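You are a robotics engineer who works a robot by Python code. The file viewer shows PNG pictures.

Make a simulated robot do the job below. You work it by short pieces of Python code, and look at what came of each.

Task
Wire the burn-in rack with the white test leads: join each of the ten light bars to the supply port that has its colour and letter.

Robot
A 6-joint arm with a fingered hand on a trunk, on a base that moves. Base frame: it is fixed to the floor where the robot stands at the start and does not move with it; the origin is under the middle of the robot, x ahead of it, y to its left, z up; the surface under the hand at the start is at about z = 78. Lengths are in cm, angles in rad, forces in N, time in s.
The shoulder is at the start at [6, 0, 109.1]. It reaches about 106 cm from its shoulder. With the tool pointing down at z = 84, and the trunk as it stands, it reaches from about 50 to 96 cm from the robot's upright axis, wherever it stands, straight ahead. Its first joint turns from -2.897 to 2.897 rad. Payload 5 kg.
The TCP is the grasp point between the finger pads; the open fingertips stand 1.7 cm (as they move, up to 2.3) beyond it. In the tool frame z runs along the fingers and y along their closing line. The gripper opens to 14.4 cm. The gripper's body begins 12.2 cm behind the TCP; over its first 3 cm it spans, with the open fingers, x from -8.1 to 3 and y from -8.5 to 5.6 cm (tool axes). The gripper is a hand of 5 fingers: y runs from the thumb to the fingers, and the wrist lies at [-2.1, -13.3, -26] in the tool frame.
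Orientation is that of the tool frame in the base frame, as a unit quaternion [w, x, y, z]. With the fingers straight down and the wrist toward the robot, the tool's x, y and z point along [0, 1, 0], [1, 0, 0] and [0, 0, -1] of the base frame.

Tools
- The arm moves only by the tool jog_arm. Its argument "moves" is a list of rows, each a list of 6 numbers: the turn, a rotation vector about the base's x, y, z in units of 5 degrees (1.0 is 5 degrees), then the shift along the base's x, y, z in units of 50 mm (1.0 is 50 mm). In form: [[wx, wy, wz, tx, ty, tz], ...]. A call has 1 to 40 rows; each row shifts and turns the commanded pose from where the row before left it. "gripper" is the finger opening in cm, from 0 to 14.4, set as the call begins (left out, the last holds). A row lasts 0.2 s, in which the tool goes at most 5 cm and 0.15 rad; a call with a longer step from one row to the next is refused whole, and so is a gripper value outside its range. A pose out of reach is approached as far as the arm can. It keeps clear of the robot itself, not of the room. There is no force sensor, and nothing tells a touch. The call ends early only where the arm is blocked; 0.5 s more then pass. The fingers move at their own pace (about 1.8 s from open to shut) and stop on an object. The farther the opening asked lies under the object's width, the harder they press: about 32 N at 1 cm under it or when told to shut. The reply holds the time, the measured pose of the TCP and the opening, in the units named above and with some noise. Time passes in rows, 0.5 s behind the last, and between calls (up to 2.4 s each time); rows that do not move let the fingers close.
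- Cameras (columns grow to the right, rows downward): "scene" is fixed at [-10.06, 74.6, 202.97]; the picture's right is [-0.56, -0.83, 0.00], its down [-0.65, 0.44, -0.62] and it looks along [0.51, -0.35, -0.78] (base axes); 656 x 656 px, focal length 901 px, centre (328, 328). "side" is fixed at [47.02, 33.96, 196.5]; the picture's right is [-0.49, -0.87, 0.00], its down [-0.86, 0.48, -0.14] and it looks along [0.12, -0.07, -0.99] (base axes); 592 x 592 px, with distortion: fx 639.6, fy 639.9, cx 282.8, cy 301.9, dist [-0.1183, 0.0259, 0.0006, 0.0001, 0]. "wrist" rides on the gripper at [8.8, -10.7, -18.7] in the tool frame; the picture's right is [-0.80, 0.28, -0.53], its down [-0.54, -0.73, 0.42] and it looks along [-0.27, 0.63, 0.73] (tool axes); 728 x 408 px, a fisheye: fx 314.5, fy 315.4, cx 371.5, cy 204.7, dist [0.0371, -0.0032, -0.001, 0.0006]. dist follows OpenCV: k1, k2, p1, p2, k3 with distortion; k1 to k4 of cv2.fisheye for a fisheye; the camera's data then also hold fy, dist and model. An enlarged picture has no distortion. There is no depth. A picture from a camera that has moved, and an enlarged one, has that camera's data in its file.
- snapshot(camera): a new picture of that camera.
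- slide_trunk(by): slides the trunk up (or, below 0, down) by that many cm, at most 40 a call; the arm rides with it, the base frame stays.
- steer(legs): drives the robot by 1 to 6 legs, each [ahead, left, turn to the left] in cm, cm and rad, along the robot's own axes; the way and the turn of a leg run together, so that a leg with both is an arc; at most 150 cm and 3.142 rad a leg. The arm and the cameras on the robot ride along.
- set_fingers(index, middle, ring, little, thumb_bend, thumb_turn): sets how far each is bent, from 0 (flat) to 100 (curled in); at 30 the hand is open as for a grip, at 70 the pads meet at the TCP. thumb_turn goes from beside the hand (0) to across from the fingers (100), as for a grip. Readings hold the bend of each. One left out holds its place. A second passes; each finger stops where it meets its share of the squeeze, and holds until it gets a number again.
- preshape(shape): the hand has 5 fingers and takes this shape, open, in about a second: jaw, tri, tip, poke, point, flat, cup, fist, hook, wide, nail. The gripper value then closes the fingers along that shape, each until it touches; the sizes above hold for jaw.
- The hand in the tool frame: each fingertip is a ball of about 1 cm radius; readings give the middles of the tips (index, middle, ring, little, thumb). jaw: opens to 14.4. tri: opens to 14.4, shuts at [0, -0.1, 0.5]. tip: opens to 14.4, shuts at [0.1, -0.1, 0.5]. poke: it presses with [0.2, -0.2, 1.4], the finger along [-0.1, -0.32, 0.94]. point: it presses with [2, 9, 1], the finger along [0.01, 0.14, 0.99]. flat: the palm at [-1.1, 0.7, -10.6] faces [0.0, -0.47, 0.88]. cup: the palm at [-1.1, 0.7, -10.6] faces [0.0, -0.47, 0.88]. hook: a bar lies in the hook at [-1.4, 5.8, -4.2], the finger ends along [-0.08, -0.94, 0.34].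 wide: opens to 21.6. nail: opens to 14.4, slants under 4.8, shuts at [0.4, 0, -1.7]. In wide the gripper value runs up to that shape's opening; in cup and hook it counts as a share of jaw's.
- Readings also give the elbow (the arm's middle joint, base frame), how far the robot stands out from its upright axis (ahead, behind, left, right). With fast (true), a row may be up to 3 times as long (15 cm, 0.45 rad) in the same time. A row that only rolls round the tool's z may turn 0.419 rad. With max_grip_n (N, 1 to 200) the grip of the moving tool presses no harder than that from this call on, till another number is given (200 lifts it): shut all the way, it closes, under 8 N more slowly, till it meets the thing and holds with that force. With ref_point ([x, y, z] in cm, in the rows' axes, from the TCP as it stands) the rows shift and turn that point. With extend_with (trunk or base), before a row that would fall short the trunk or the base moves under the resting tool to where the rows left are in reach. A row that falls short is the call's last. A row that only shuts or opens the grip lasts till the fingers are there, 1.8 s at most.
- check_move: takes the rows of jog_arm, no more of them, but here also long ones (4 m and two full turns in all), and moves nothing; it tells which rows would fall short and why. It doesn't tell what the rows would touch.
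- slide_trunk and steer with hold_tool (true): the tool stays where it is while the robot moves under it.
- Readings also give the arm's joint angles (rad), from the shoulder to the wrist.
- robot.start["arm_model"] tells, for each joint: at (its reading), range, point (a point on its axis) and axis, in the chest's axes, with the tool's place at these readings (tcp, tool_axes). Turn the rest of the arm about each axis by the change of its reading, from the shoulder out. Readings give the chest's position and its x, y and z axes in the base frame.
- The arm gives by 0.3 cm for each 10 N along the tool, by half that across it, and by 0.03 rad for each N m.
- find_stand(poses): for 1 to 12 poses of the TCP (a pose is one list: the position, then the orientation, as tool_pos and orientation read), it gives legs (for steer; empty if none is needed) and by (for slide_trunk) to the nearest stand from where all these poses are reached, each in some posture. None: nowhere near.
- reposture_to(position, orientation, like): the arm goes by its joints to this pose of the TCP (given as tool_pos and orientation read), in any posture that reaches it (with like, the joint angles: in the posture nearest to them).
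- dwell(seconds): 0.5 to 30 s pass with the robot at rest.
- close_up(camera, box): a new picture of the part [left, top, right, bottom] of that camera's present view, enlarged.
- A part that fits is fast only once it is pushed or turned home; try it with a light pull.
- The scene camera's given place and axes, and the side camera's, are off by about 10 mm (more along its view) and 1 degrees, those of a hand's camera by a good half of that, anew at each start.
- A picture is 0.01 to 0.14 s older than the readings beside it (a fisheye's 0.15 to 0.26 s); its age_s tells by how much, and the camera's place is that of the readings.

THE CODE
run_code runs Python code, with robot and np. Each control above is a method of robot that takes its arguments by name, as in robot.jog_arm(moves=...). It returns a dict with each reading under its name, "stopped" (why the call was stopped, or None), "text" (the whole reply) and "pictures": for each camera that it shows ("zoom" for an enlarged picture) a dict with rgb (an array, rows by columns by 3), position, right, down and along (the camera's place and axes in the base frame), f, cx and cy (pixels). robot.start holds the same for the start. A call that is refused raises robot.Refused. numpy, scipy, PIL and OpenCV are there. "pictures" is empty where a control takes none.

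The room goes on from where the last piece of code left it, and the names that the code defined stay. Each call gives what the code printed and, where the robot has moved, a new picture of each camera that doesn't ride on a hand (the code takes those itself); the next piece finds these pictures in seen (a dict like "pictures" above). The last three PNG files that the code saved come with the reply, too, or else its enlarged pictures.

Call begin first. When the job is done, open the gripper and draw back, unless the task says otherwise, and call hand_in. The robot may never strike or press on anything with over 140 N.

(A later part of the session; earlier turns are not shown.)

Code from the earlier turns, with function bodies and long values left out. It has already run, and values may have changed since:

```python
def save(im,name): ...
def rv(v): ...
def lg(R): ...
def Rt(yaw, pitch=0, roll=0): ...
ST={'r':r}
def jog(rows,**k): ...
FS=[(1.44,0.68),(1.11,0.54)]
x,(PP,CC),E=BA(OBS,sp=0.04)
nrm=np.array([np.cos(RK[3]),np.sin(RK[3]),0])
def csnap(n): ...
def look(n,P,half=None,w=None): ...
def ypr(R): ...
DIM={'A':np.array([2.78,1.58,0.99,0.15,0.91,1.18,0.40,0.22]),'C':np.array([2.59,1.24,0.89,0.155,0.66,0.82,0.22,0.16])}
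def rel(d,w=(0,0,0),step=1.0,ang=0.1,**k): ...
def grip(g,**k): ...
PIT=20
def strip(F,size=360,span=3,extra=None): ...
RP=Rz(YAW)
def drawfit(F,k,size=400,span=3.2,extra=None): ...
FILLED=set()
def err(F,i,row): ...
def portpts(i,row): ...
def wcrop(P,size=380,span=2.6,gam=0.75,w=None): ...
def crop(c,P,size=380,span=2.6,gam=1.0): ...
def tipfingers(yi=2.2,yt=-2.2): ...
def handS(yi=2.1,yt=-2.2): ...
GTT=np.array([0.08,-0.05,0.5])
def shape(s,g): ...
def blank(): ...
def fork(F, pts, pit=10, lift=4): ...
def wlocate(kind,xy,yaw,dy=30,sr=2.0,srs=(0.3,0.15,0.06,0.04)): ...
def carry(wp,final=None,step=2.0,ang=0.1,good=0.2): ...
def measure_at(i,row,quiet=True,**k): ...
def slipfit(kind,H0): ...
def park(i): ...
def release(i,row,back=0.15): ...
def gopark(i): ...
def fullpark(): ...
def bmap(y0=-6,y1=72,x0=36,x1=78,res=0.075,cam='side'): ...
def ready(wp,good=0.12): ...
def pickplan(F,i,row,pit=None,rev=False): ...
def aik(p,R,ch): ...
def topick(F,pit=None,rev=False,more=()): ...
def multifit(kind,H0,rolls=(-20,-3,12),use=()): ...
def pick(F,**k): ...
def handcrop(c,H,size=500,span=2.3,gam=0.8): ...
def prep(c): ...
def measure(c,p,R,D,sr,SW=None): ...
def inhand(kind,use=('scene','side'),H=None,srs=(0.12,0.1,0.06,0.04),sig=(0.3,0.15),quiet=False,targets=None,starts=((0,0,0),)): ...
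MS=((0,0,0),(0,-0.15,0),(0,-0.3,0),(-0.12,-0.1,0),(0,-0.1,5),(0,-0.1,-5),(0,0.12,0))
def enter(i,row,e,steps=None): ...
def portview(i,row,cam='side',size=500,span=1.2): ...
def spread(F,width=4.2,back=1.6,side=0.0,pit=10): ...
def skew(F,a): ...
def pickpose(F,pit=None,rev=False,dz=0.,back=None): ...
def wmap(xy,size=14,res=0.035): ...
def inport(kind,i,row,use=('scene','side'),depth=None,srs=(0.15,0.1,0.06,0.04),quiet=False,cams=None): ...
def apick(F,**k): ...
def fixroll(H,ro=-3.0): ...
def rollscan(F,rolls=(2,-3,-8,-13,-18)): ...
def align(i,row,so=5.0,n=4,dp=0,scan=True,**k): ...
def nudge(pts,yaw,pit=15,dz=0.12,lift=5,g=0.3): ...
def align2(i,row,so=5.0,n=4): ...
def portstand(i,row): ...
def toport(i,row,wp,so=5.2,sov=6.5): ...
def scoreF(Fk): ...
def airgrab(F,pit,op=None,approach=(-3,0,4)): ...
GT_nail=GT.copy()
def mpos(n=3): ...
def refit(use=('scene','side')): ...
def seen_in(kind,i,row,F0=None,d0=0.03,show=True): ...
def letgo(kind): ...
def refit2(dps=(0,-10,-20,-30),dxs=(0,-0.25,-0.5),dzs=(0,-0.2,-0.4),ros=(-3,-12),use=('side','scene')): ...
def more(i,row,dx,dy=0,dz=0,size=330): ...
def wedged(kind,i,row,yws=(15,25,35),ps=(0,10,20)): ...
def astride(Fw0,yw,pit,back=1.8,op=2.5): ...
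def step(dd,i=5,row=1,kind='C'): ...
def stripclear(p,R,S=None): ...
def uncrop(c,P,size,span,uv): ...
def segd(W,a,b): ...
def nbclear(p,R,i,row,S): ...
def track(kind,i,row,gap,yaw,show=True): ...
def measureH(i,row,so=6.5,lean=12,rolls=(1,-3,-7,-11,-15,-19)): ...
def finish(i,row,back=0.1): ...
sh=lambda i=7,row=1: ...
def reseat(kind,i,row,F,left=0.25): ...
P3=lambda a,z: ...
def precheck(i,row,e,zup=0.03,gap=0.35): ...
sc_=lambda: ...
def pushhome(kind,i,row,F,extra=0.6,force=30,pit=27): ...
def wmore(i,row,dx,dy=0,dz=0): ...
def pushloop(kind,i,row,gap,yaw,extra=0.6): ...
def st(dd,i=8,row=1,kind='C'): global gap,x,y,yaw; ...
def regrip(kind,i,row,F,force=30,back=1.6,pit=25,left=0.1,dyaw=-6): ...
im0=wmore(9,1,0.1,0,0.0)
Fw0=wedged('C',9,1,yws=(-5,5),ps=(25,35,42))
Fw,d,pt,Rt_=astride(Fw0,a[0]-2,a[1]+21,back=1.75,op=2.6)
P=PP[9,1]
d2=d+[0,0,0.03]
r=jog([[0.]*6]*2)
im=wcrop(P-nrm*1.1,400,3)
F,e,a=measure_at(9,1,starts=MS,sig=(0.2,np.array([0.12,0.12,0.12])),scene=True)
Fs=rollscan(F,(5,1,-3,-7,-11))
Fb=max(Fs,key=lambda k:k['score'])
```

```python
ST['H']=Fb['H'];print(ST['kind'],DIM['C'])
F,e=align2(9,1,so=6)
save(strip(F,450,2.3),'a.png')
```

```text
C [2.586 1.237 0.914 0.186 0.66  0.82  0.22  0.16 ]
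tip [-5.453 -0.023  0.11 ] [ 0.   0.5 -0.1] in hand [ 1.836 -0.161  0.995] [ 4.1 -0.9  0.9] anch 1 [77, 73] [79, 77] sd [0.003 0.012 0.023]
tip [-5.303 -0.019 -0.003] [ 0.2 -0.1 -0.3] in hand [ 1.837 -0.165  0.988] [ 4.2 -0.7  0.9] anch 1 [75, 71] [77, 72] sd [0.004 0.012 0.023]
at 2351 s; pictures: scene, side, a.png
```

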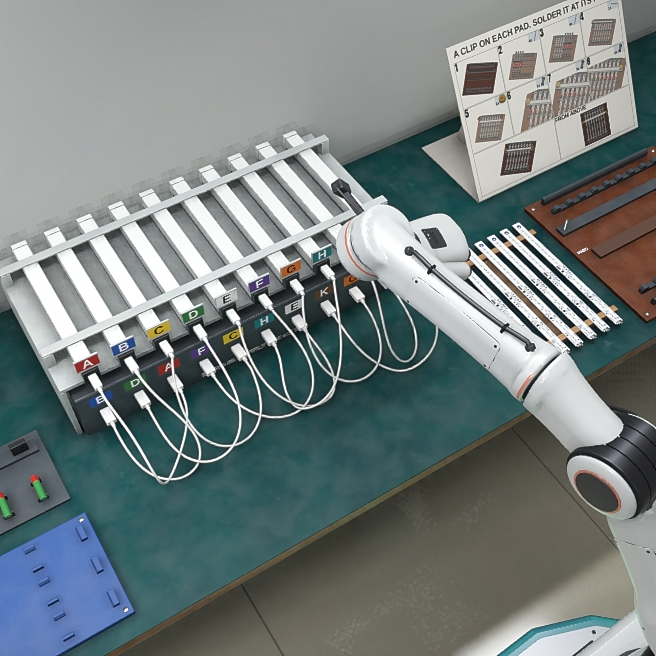

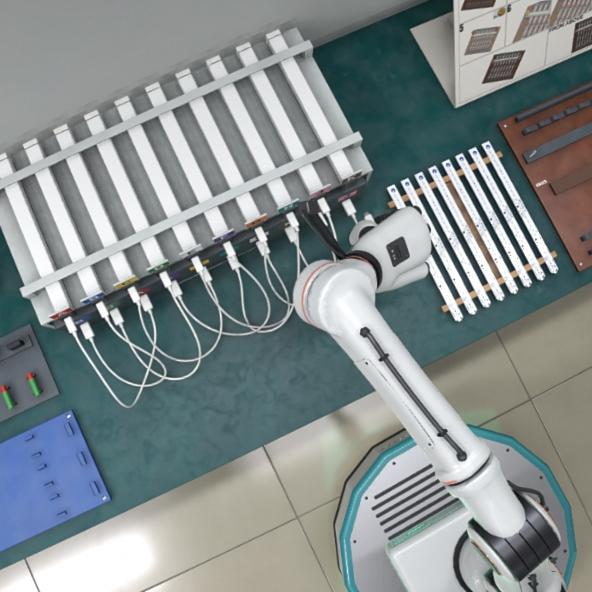

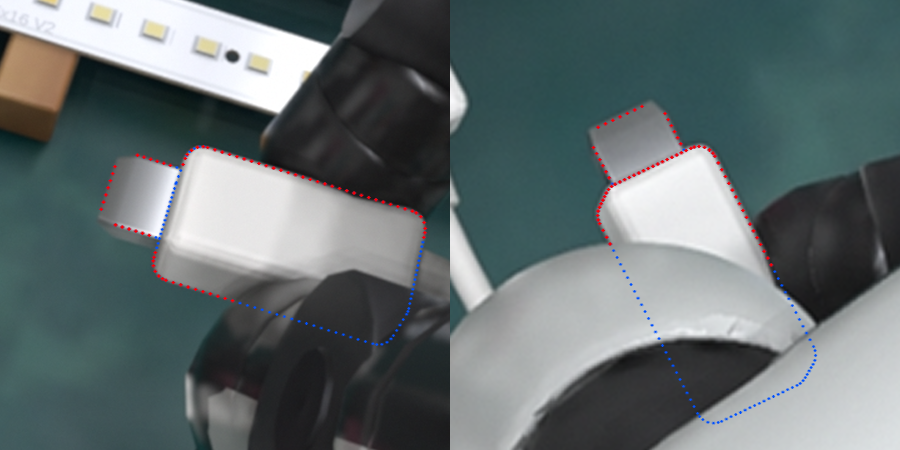

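```python
F2,e2,dH,im=precheck(9,1,e,zup=0.03)
save(im,'a.png')
save(np.hstack([wcrop(PP[9,1]-nrm*0.6,450,1.5,1.5),crop(look('side',PP[9,1]),PP[9,1]-nrm*0.6,450,1.5,1.5)]),'b.png')
```

```text
tip [-0.244 -0.001 -0.212] [-0.7  0.7  0.1] in hand [ 1.876 -0.151  0.989] [ 3.4 -0.4  1. ] anch 0 [74, 48] [76, 55] sd [0.004 0.021 0.042]
tip moved in hand [ 0.04 -0.03  0.02] True
at 2354 s; pictures: scene, side, a.png, b.png
```

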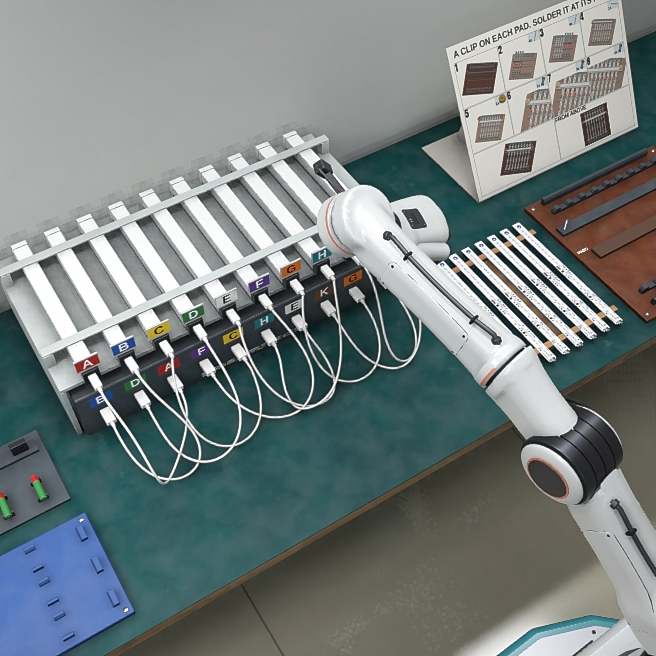

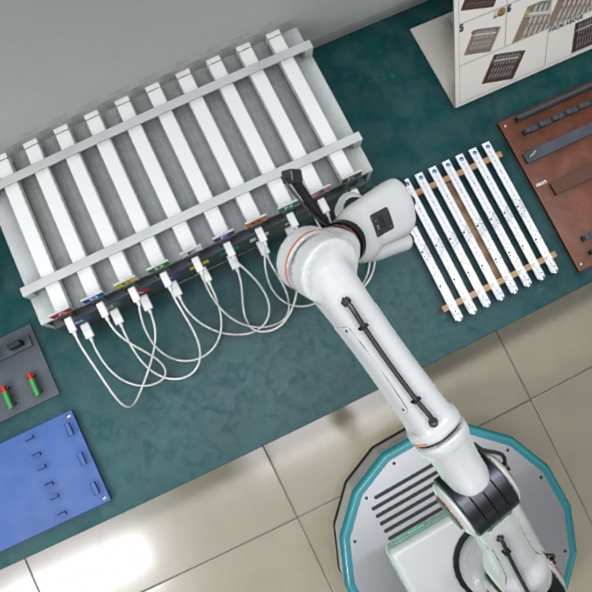

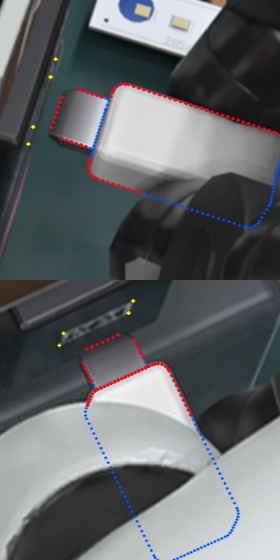

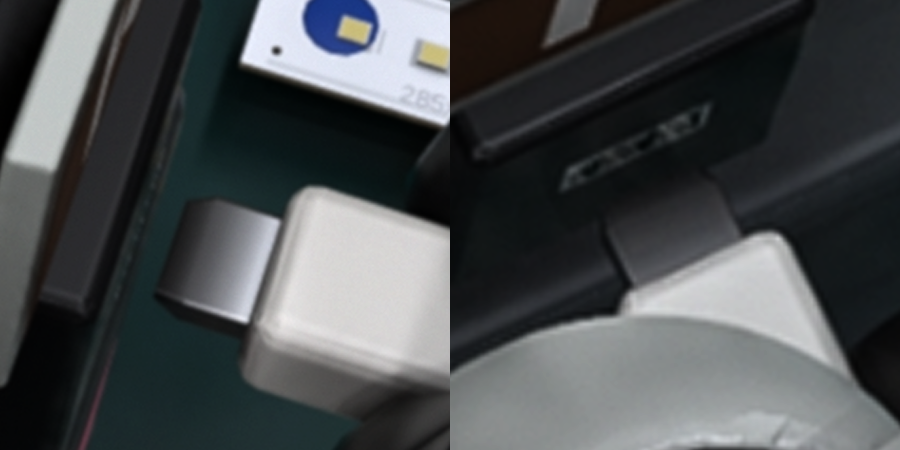

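```python
print(F2['dc'],F['dc'])
c=F2['cams'][0];print(RP.T@(np.array(c['position'])-PP[9,1]) if 'position' in c else c.keys())
print(RP.T@(F2['tool'][0]-F['tool'][0]), lg(F2['tool'][1]@F['tool'][1].T))
```

```text
[[ 0.     0.    -0.   ]
 [-0.043  0.146 -0.05 ]] [[-0.     0.     0.   ]
 [ 0.011  0.017 -0.003]]
[-0.435 10.75  20.455]
[ 5.02   0.046 -0.251] [ 0.004 -0.009 -0.001]
at 2354 s; pictures: none, as the robot has not moved
```

```python
print(FS)
H0=ST['H'];Es=[]
for k in range(4):
    F3,e3,a3=measure_at(9,1,sig=(0.06,np.array([0.02,0.04,0.05])),srs=(0.1,0.06,0.04));Es.append(e3);print(F3['dc'][1])
print(np.mean(Es,0))
save(np.hstack([wcrop(PP[9,1]-nrm*0.1,700,1.1,0.55),crop(look('side',PP[9,1]),PP[9,1]-nrm*0.3,700,1.0,0.6)]),'b.png')
w=csnap('wrist');save(w['rgb'],'a.png')
```

```text
[(1.44, 0.68), (1.11, 0.54)]
tip [-0.252  0.009 -0.195] [-0.7  0.7  0.1] in hand [ 1.88  -0.156  0.981] [ 3.4 -0.4  1.1] anch 0 [75, 49] [77, 54] sd [0.004 0.021 0.042]
[-0.035  0.15  -0.049]
tip [-0.251  0.03  -0.212] [-0.8  0.6 -0.2] in hand [ 1.877 -0.152  0.987] [ 3.3 -0.6  0.7] anch 0 [74, 30] [76, 37] sd [0.004 0.022 0.042]
[-0.038  0.124 -0.04 ]
tip [-0.252  0.041 -0.198] [-0.7  0.8 -0.1] in hand [ 1.881 -0.158  0.976] [ 3.4 -0.3  0.8] anch 0 [75, 27] [77, 34] sd [0.004 0.022 0.042]
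[-0.037  0.121 -0.039]
tip [-0.253  0.041 -0.2  ] [-0.7  0.8 -0.1] in hand [ 1.881 -0.158  0.976] [ 3.4 -0.4  0.8] anch 0 [75, 28] [77, 35] sd [0.004 0.022 0.042]
[-0.036  0.12  -0.038]
[-0.252  0.03  -0.201]
at 2356 s; pictures: scene, side, b.png, a.png
```

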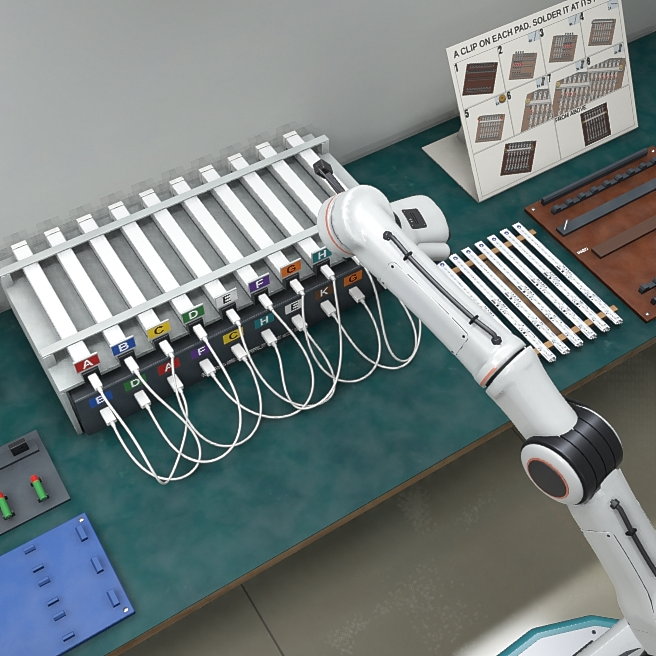

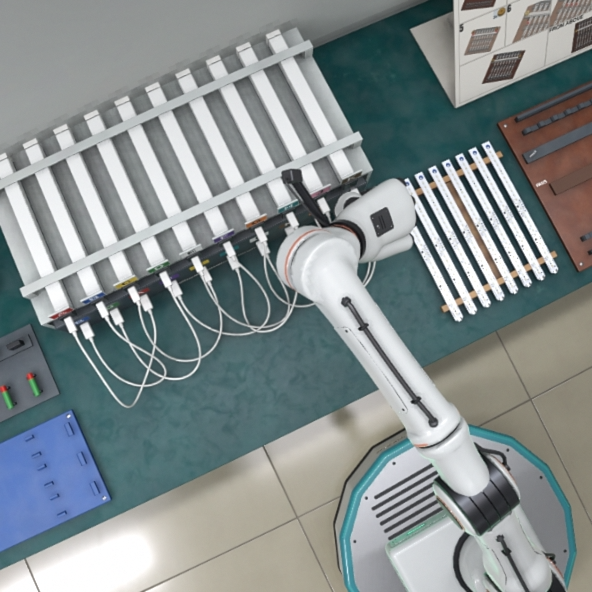

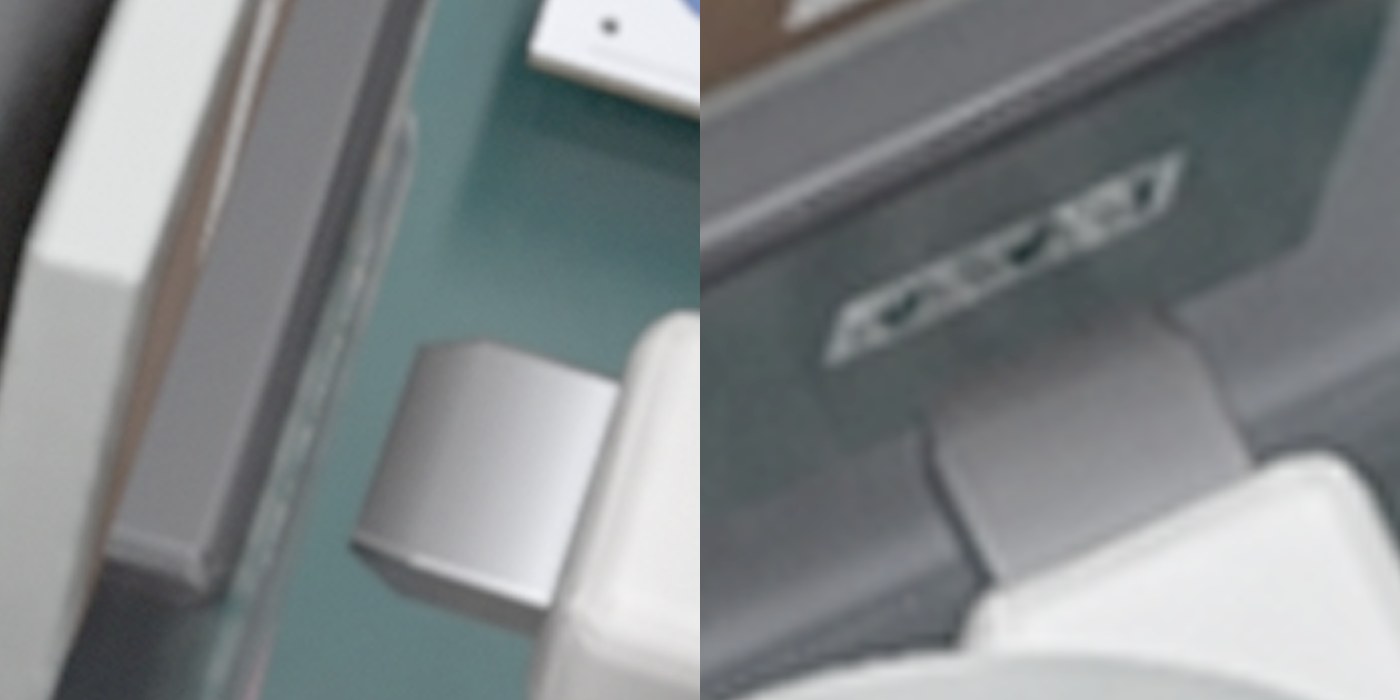

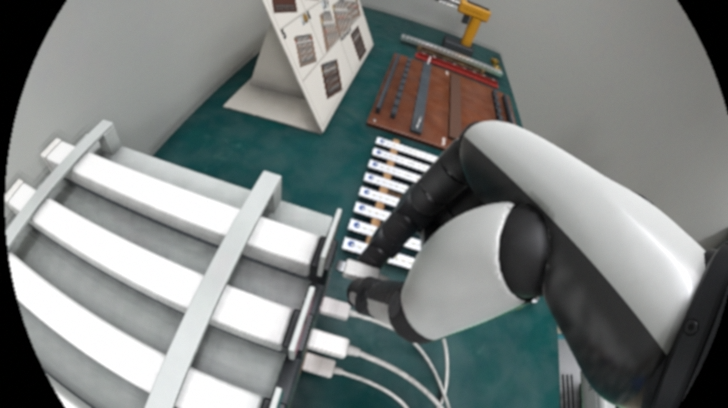

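```python
ST['H']=F3['H'];ims=[];m0=mpos(4)
for d in (1.5,1.5,2.0):
    rel(-nrm*d,step=0.7)
    for k in range(2):
        Fk,ek,ak=measure_at(9,1,quiet=False if k==0 else True,sig=(0.025,np.array([0.01,0.015,0.015])),srs=(0.08,0.06,0.04));print('  dc',Fk['dc'][-1])
    print('moved',RP.T@(mpos(4)-m0))
    ims.append(np.vstack([drawfit(Fk,0,400,3.2,portpts(9,1)),wcrop(PP[9,1],400,1.0,0.6)]))
save(np.hstack(ims),'a.png')
```

```text
anchor [] res None shift [0. 0. 0.] [0. 0. 0.]
in hand [ 1.891 -0.164  0.965] ypr [3.5 0.2 0.8] pinch [-1.865 -0.002 -0.177] [74, 55] [76, 58]
tip [-1.73   0.067 -0.035] [-0.5  0.9 -0.1] in hand [ 1.891 -0.164  0.965] [3.5 0.2 0.8] anch 0 [74, 55] [76, 58] sd [0.004 0.013 0.026]
  dc [ 0.122  0.172 -0.033]
tip [-1.733  0.069 -0.047] [-0.5  0.9 -0.1] in hand [ 1.891 -0.164  0.965] [3.5 0.2 0.8] anch 0 [74, 55] [76, 57] sd [0.004 0.013 0.026]
  dc [ 0.118  0.174 -0.032]
moved [-1.385  0.063  0.122]
anchor [(9, 1, 0.81)] res [0.001] shift [ 0.05   0.015 -0.002] [-0.016 -0.598  0.084]
in hand [ 1.889 -0.161  0.966] ypr [3.5 0.3 0.8] pinch [-1.864  0.002 -0.17 ] [74, 65] [76, 65]
tip [-3.298  0.031  0.003] [-0.5  1.1 -0. ] in hand [ 1.889 -0.161  0.966] [3.5 0.3 0.8] anch 1 [74, 65] [76, 65] sd [0.004 0.012 0.023]
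  dc [ 0.017  0.015 -0.001]
tip [-3.296  0.028  0.004] [-0.5  1.1 -0.1] in hand [ 1.892 -0.163  0.96 ] [3.5 0.4 0.8] anch 1 [75, 65] [77, 65] sd [0.004 0.012 0.023]
  dc [0.018 0.011 0.   ]
moved [-3.051 -0.117  0.195]
anchor [(9, 1, 0.87)] res [0.003] shift [ 0.031 -0.135  0.08 ] [1.772 0.184 0.582]
in hand [ 1.894 -0.167  0.955] ypr [3.5 0.4 0.8] pinch [-1.865 -0.005 -0.181] [75, 72] [77, 73]
tip [-5.327  0.036 -0.117] [-0.6  1.2 -0.1] in hand [ 1.894 -0.167  0.955] [3.5 0.4 0.8] anch 1 [75, 72] [77, 73] sd [0.004 0.012 0.023]
  dc [ 0.01  -0.002  0.002]
tip [-5.325  0.037 -0.114] [-0.6  1.2 -0.1] in hand [ 1.895 -0.168  0.953] [3.5 0.4 0.8] anch 1 [75, 72] [77, 74] sd [0.004 0.012 0.023]
  dc [ 0.01  -0.004  0.003]
moved [-5.087  0.008  0.028]
at 2362 s; pictures: scene, side, a.png
```

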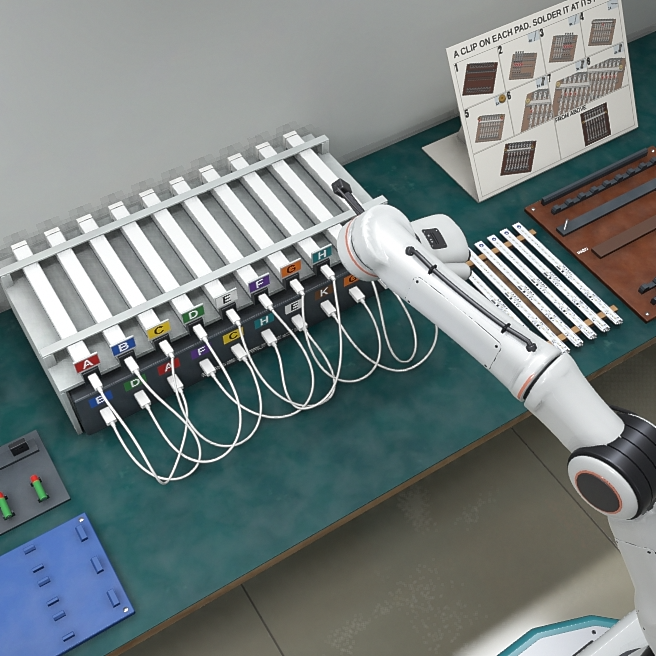

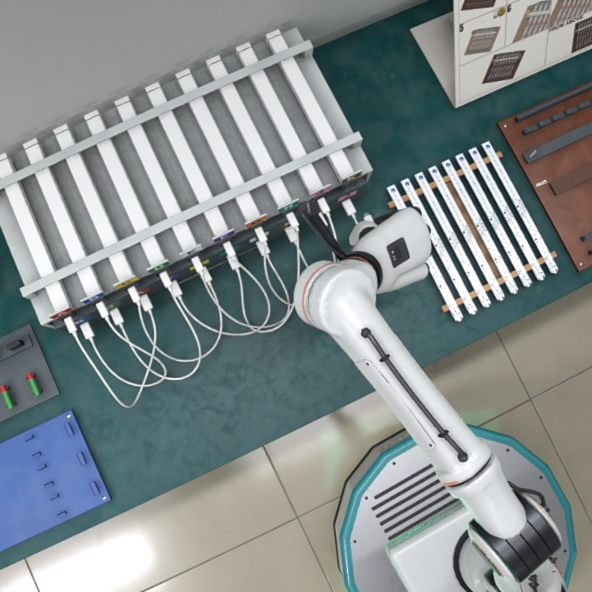

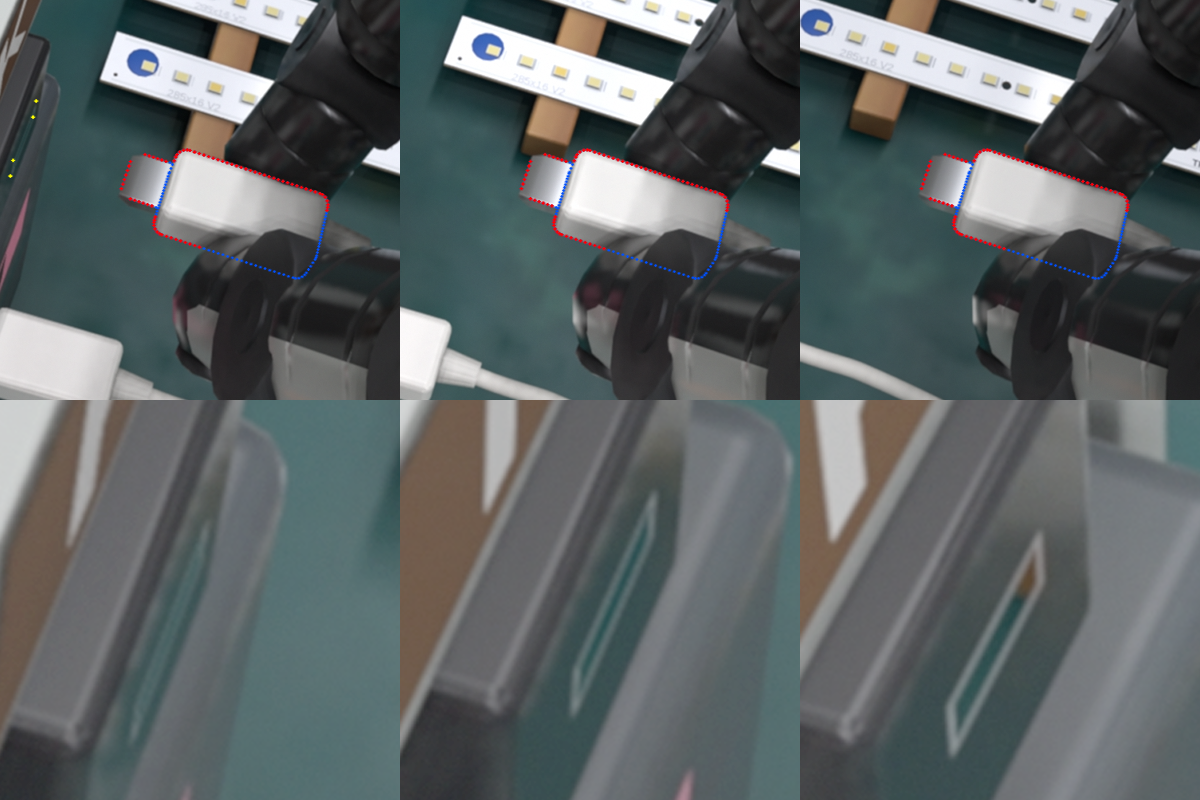

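```python
rel(RP@[2.5,-0.02,0.07],step=0.7)
Es=[]
for k in range(2):
    Fk,ek,ak=measure_at(9,1,sig=(0.025,np.array([0.01,0.015,0.015])),srs=(0.08,0.06,0.04));Es.append(ek)
ek=np.mean(Es,0);ST['H']=Fk['H'];ST['F']=Fk
F2,e2,dH,im=precheck(9,1,ek,zup=0.03,gap=0.25)
save(np.hstack([wcrop(PP[9,1]-nrm*0.1,600,1.1,0.55),crop(look('side',PP[9,1]),PP[9,1]-nrm*0.3,600,1.0,0.6)]),'b.png')
```

```text
tip [-2.827  0.05   0.062] [-0.6  1.2 -0.4] in hand [ 1.888 -0.157  0.971] [3.5 0.3 0.8] anch 1 [75, 66] [77, 66] sd [0.004 0.012 0.023]
tip [-2.83   0.045  0.065] [-0.6  1.2 -0.4] in hand [ 1.889 -0.159  0.968] [3.5 0.3 0.8] anch 1 [75, 66] [77, 66] sd [0.004 0.012 0.023]
tip [-0.253  0.021  0.044] [-0.4  1.  -0.1] in hand [ 1.871 -0.172  0.948] [3.7 0.  1. ] anch 0 [74, 46] [76, 53] sd [0.004 0.022 0.042]
tip moved in hand [-0.02  0.02  0.01] True
at 2366 s; pictures: scene, side, b.png
```

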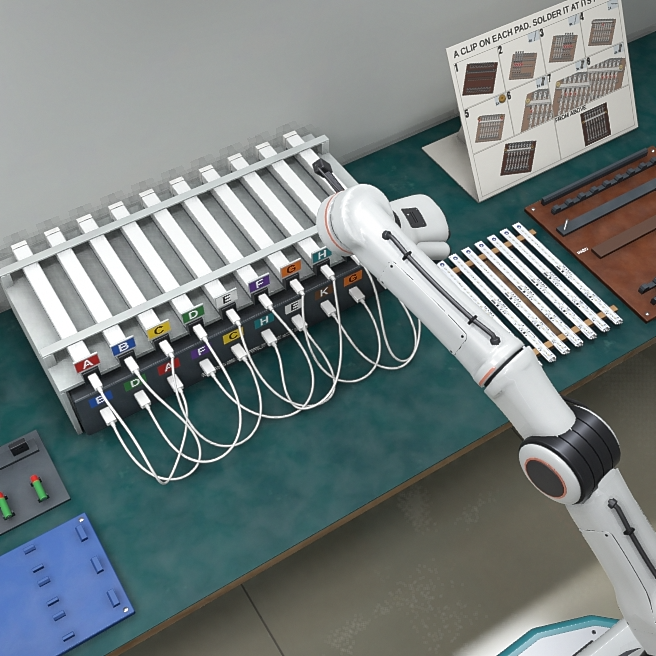

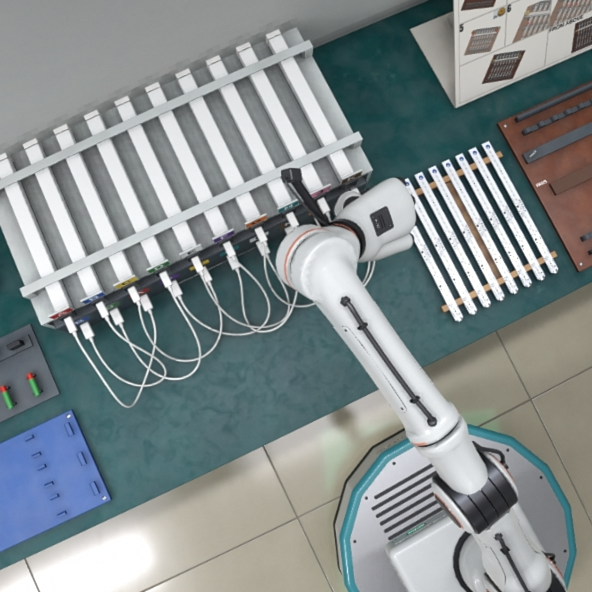

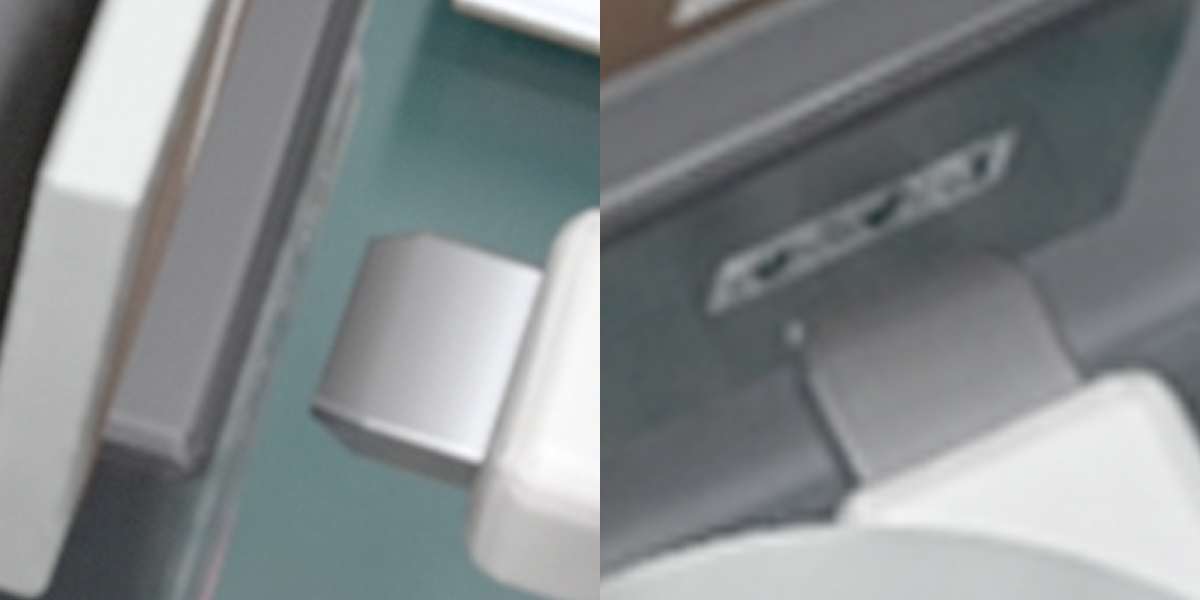

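```python
ST['H']=F2['H'];ST['x']=-0.25;m0=mpos(4)
ims=[more(9,1,0.3),more(9,1,0.2)]
print(RP.T@(mpos(4)-m0))
save(np.hstack(ims),'a.png')
```

```text
aim 0.05 tip [0.02 0.17 0.08] [-0.3  2.1  0.6] slip [ 0.01 -0.02 -0.01] [54] 0.6
aim 0.25 tip [0.1  0.07 0.1 ] [0.5 2.3 1.1] slip [0.05 0.   0.02] [51] 0.6
[ 0.447 -0.021  0.039]
at 2367 s; pictures: scene, side, a.png
```

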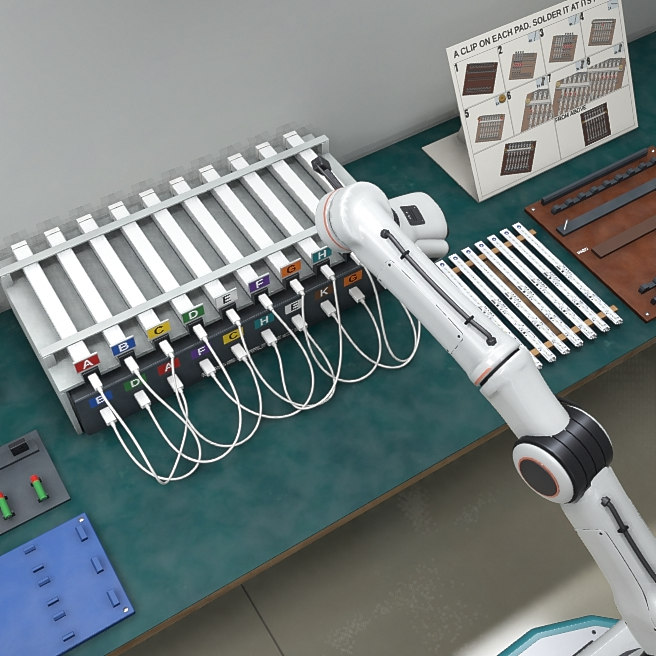

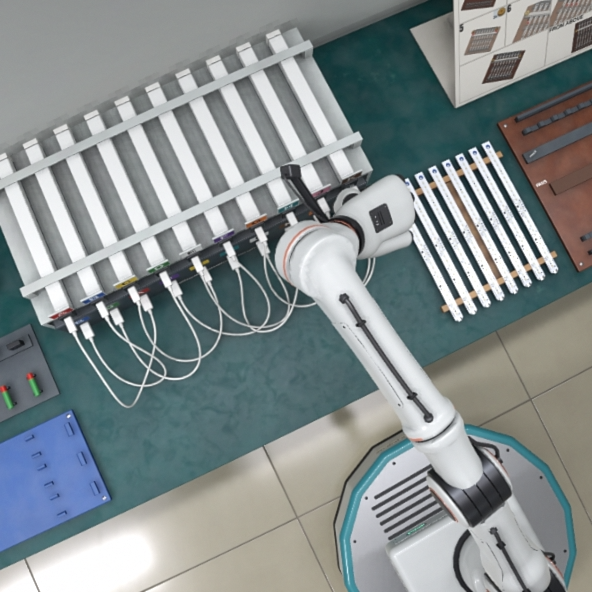

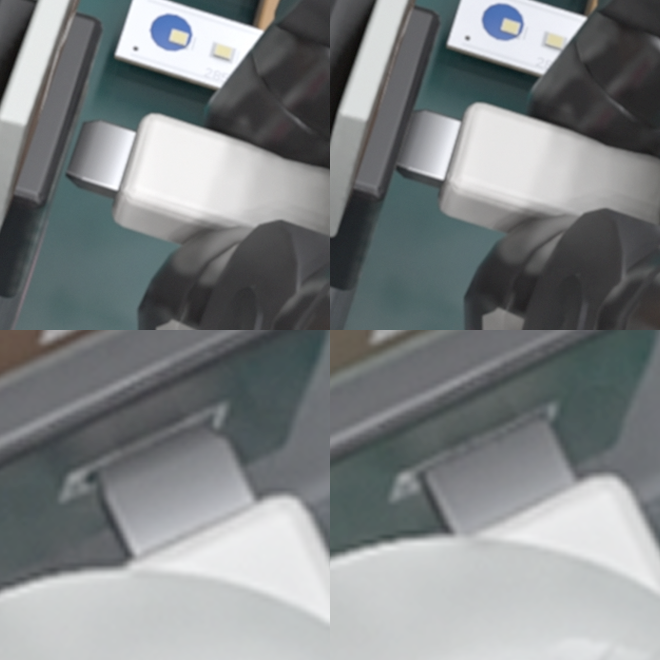

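```python
ims=[];gap=0.5;yaw=0
for dx in (0.2,0.2):
    ims.append(more(9,1,dx));print('hand',RP.T@(mpos(3)-m0))
    gap,yaw,n,im=track('C',9,1,gap,yaw)
save(np.hstack(ims),'a.png')
```

```text
aim 0.45 tip [ 0.16 -0.03  0.09] [1.  3.  1.3] slip [0.11 0.   0.01] [54] 0.59
hand [ 0.562 -0.128  0.   ]
  plug [-0.43 -0.04  0.02] [1.8 3.8 0.4] [65, 36] [68, 44] w 0.59
aim 0.65 tip [ 0.21  0.12 -0.1 ] [ 3.  -1.1  1.2] slip [0.14 0.01 0.03] [52] 0.54
hand [ 0.645 -0.07   0.031]
  plug [-0.31 -0.04  0.01] [5.  2.1 0.1] [59, 30] [62, 37] w 0.54
at 2369 s; pictures: scene, side, a.png
```

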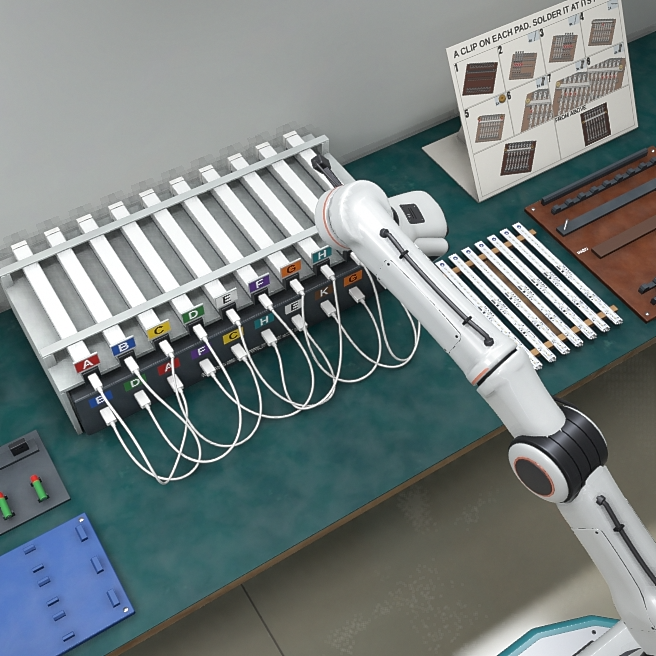

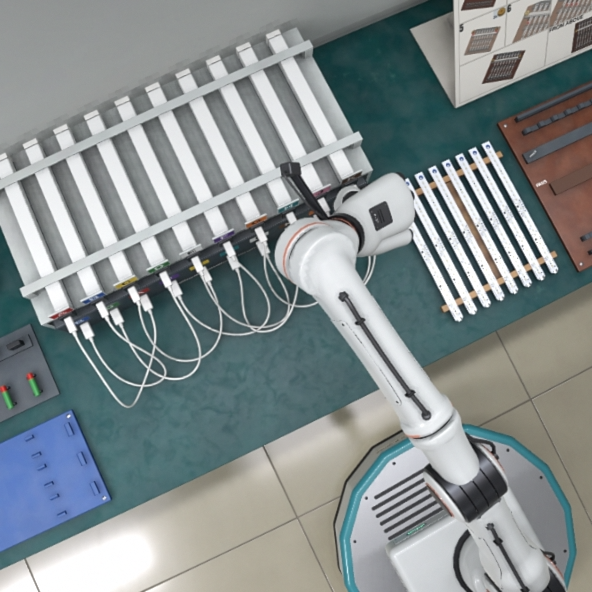

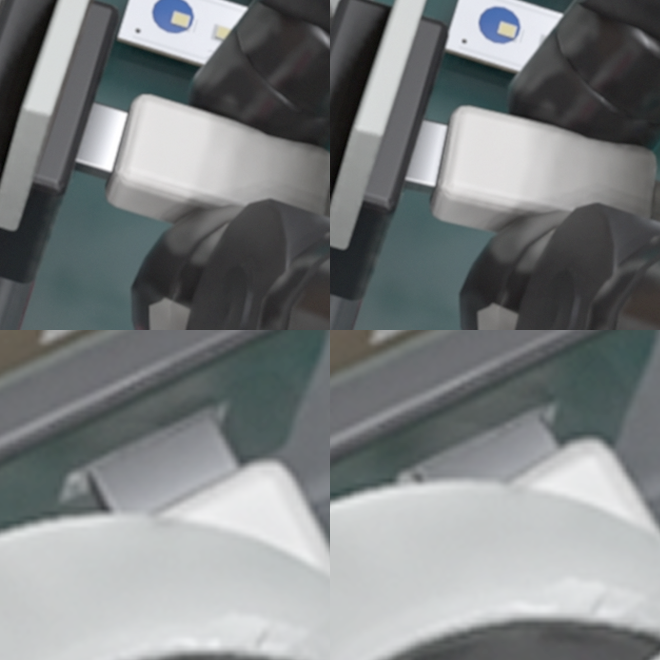

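```python
ims=[]
for dx,dy,dz in ((0.0,0.22,0.05),):
    ims.append(more(9,1,dx,dy,dz));print('hand',RP.T@(mpos(3)-m0))
    gap,yaw,n,im=track('C',9,1,gap,yaw)
if abs(yaw)<4:
    ims.append(more(9,1,0.18,0.05 if yaw>1 else 0,0));print('hand',RP.T@(mpos(3)-m0))
    gap,yaw,n,im=track('C',9,1,gap,yaw)
save(np.hstack(ims),'a.png');save(im,'b.png')
```

```text
aim 0.65 tip [0.49 0.1  0.05] [1.8 1.9 1.2] slip [0.07 0.02 0.04] [49] 0.54
hand [ 0.836 -0.001  0.023]
  plug [-0.17  0.01 -0.  ] [2.  1.2 0.2] [66, 31] [69, 33] w 0.54
aim 0.83 tip [0.61 0.14 0.05] [1.3 1.7 1.2] slip [0.07 0.03 0.05] [48] 0.53
hand [0.958 0.033 0.05 ]
  plug [-0.02  0.03 -0.  ] [ 0.4 -0.4  0.7] [54, 28] [57, 30] w 0.53
at 2371 s; pictures: scene, side, a.png, b.png
```

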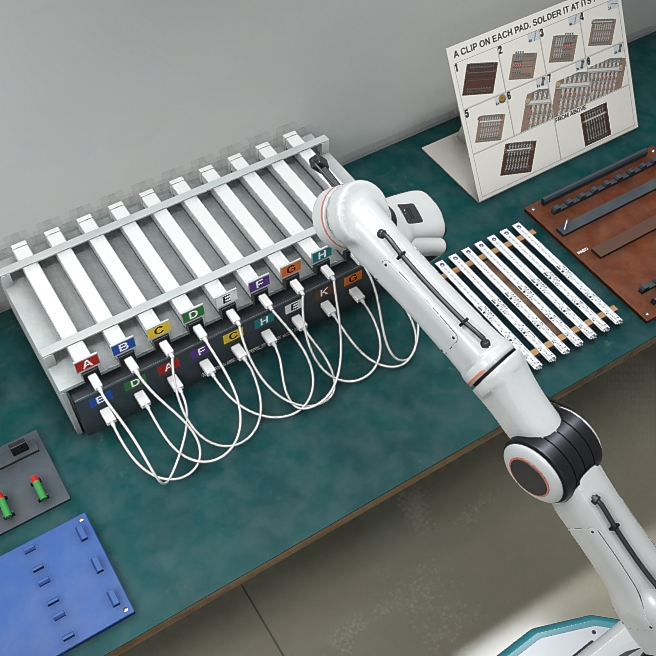

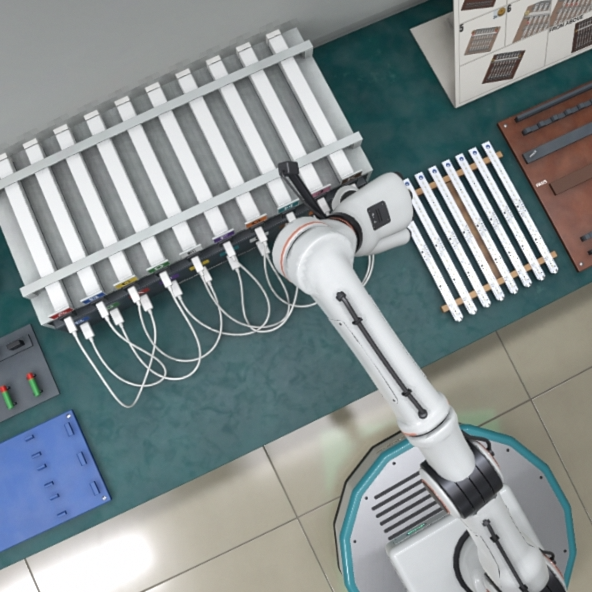

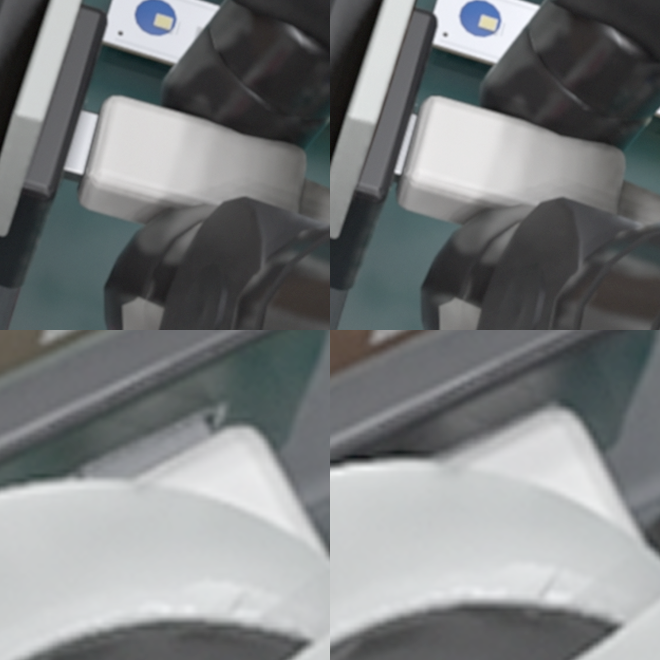

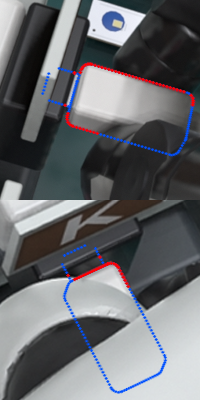

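```python
ims=[]
for dx in (0.2,0.15):
    ims.append(more(9,1,dx));print('hand',RP.T@(mpos(3)-m0))
    gap,yaw,n,im=track('C',9,1,gap,yaw)
save(np.hstack(ims),'a.png');save(im,'b.png')
```

```text
aim 1.03 tip [0.7  0.18 0.03] [0.3 2.5 1.2] slip [0.07 0.03 0.05] [48] 0.53
hand [ 1.016  0.115 -0.003]
  plug [ 0.04  0.03 -0.01] [-0.7  0.2  0.9] [53, 27] [57, 29] w 0.53
aim 1.18 tip [0.6  0.15 0.15] [0.9 3.7 1.5] slip [0.22 0.05 0.08] [44] 0.53
hand [1.098 0.077 0.102]
  plug [0.04 0.02 0.01] [-1.  -0.3  0.8] [47, 21] [60, 22] w 0.53
at 2372 s; pictures: scene, side, a.png, b.png
```

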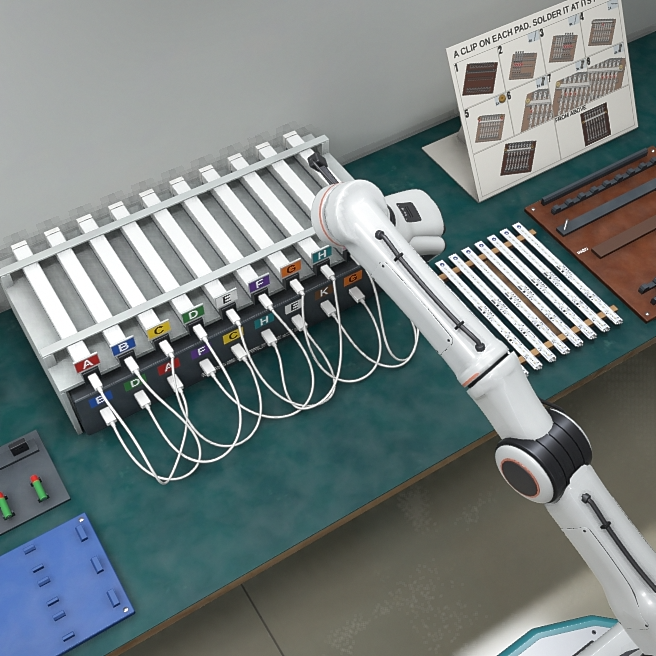

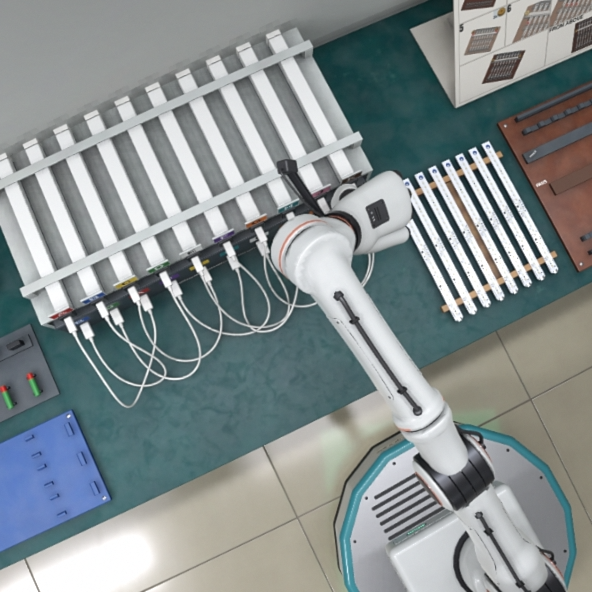

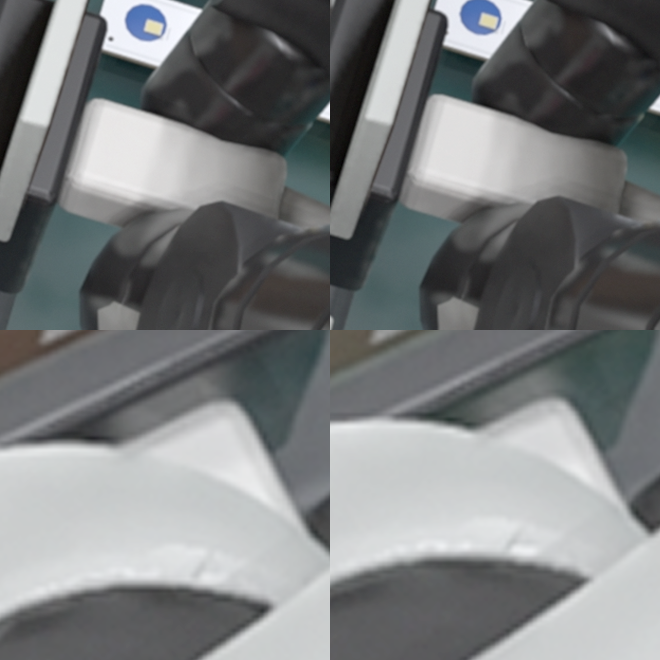

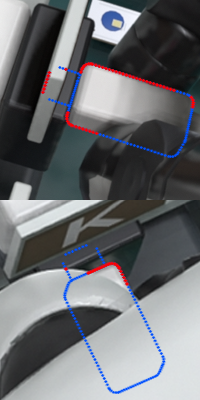

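```python
rel(-nrm*0.22-RP[:,1]*0.04,step=0.15);letgo('C');GT=GT_nail.copy()
gopark(9)
F=inport('C',9,1);FILLED.add((9,1))
```

```text
port 9 1 front [ 0.029  0.028 -0.008] [-0.2 -0.6  1.4] [101, 103] [101, 110]
at 2381 s; pictures: scene, side, 4886_zoom.png, 4887_zoom.png
```

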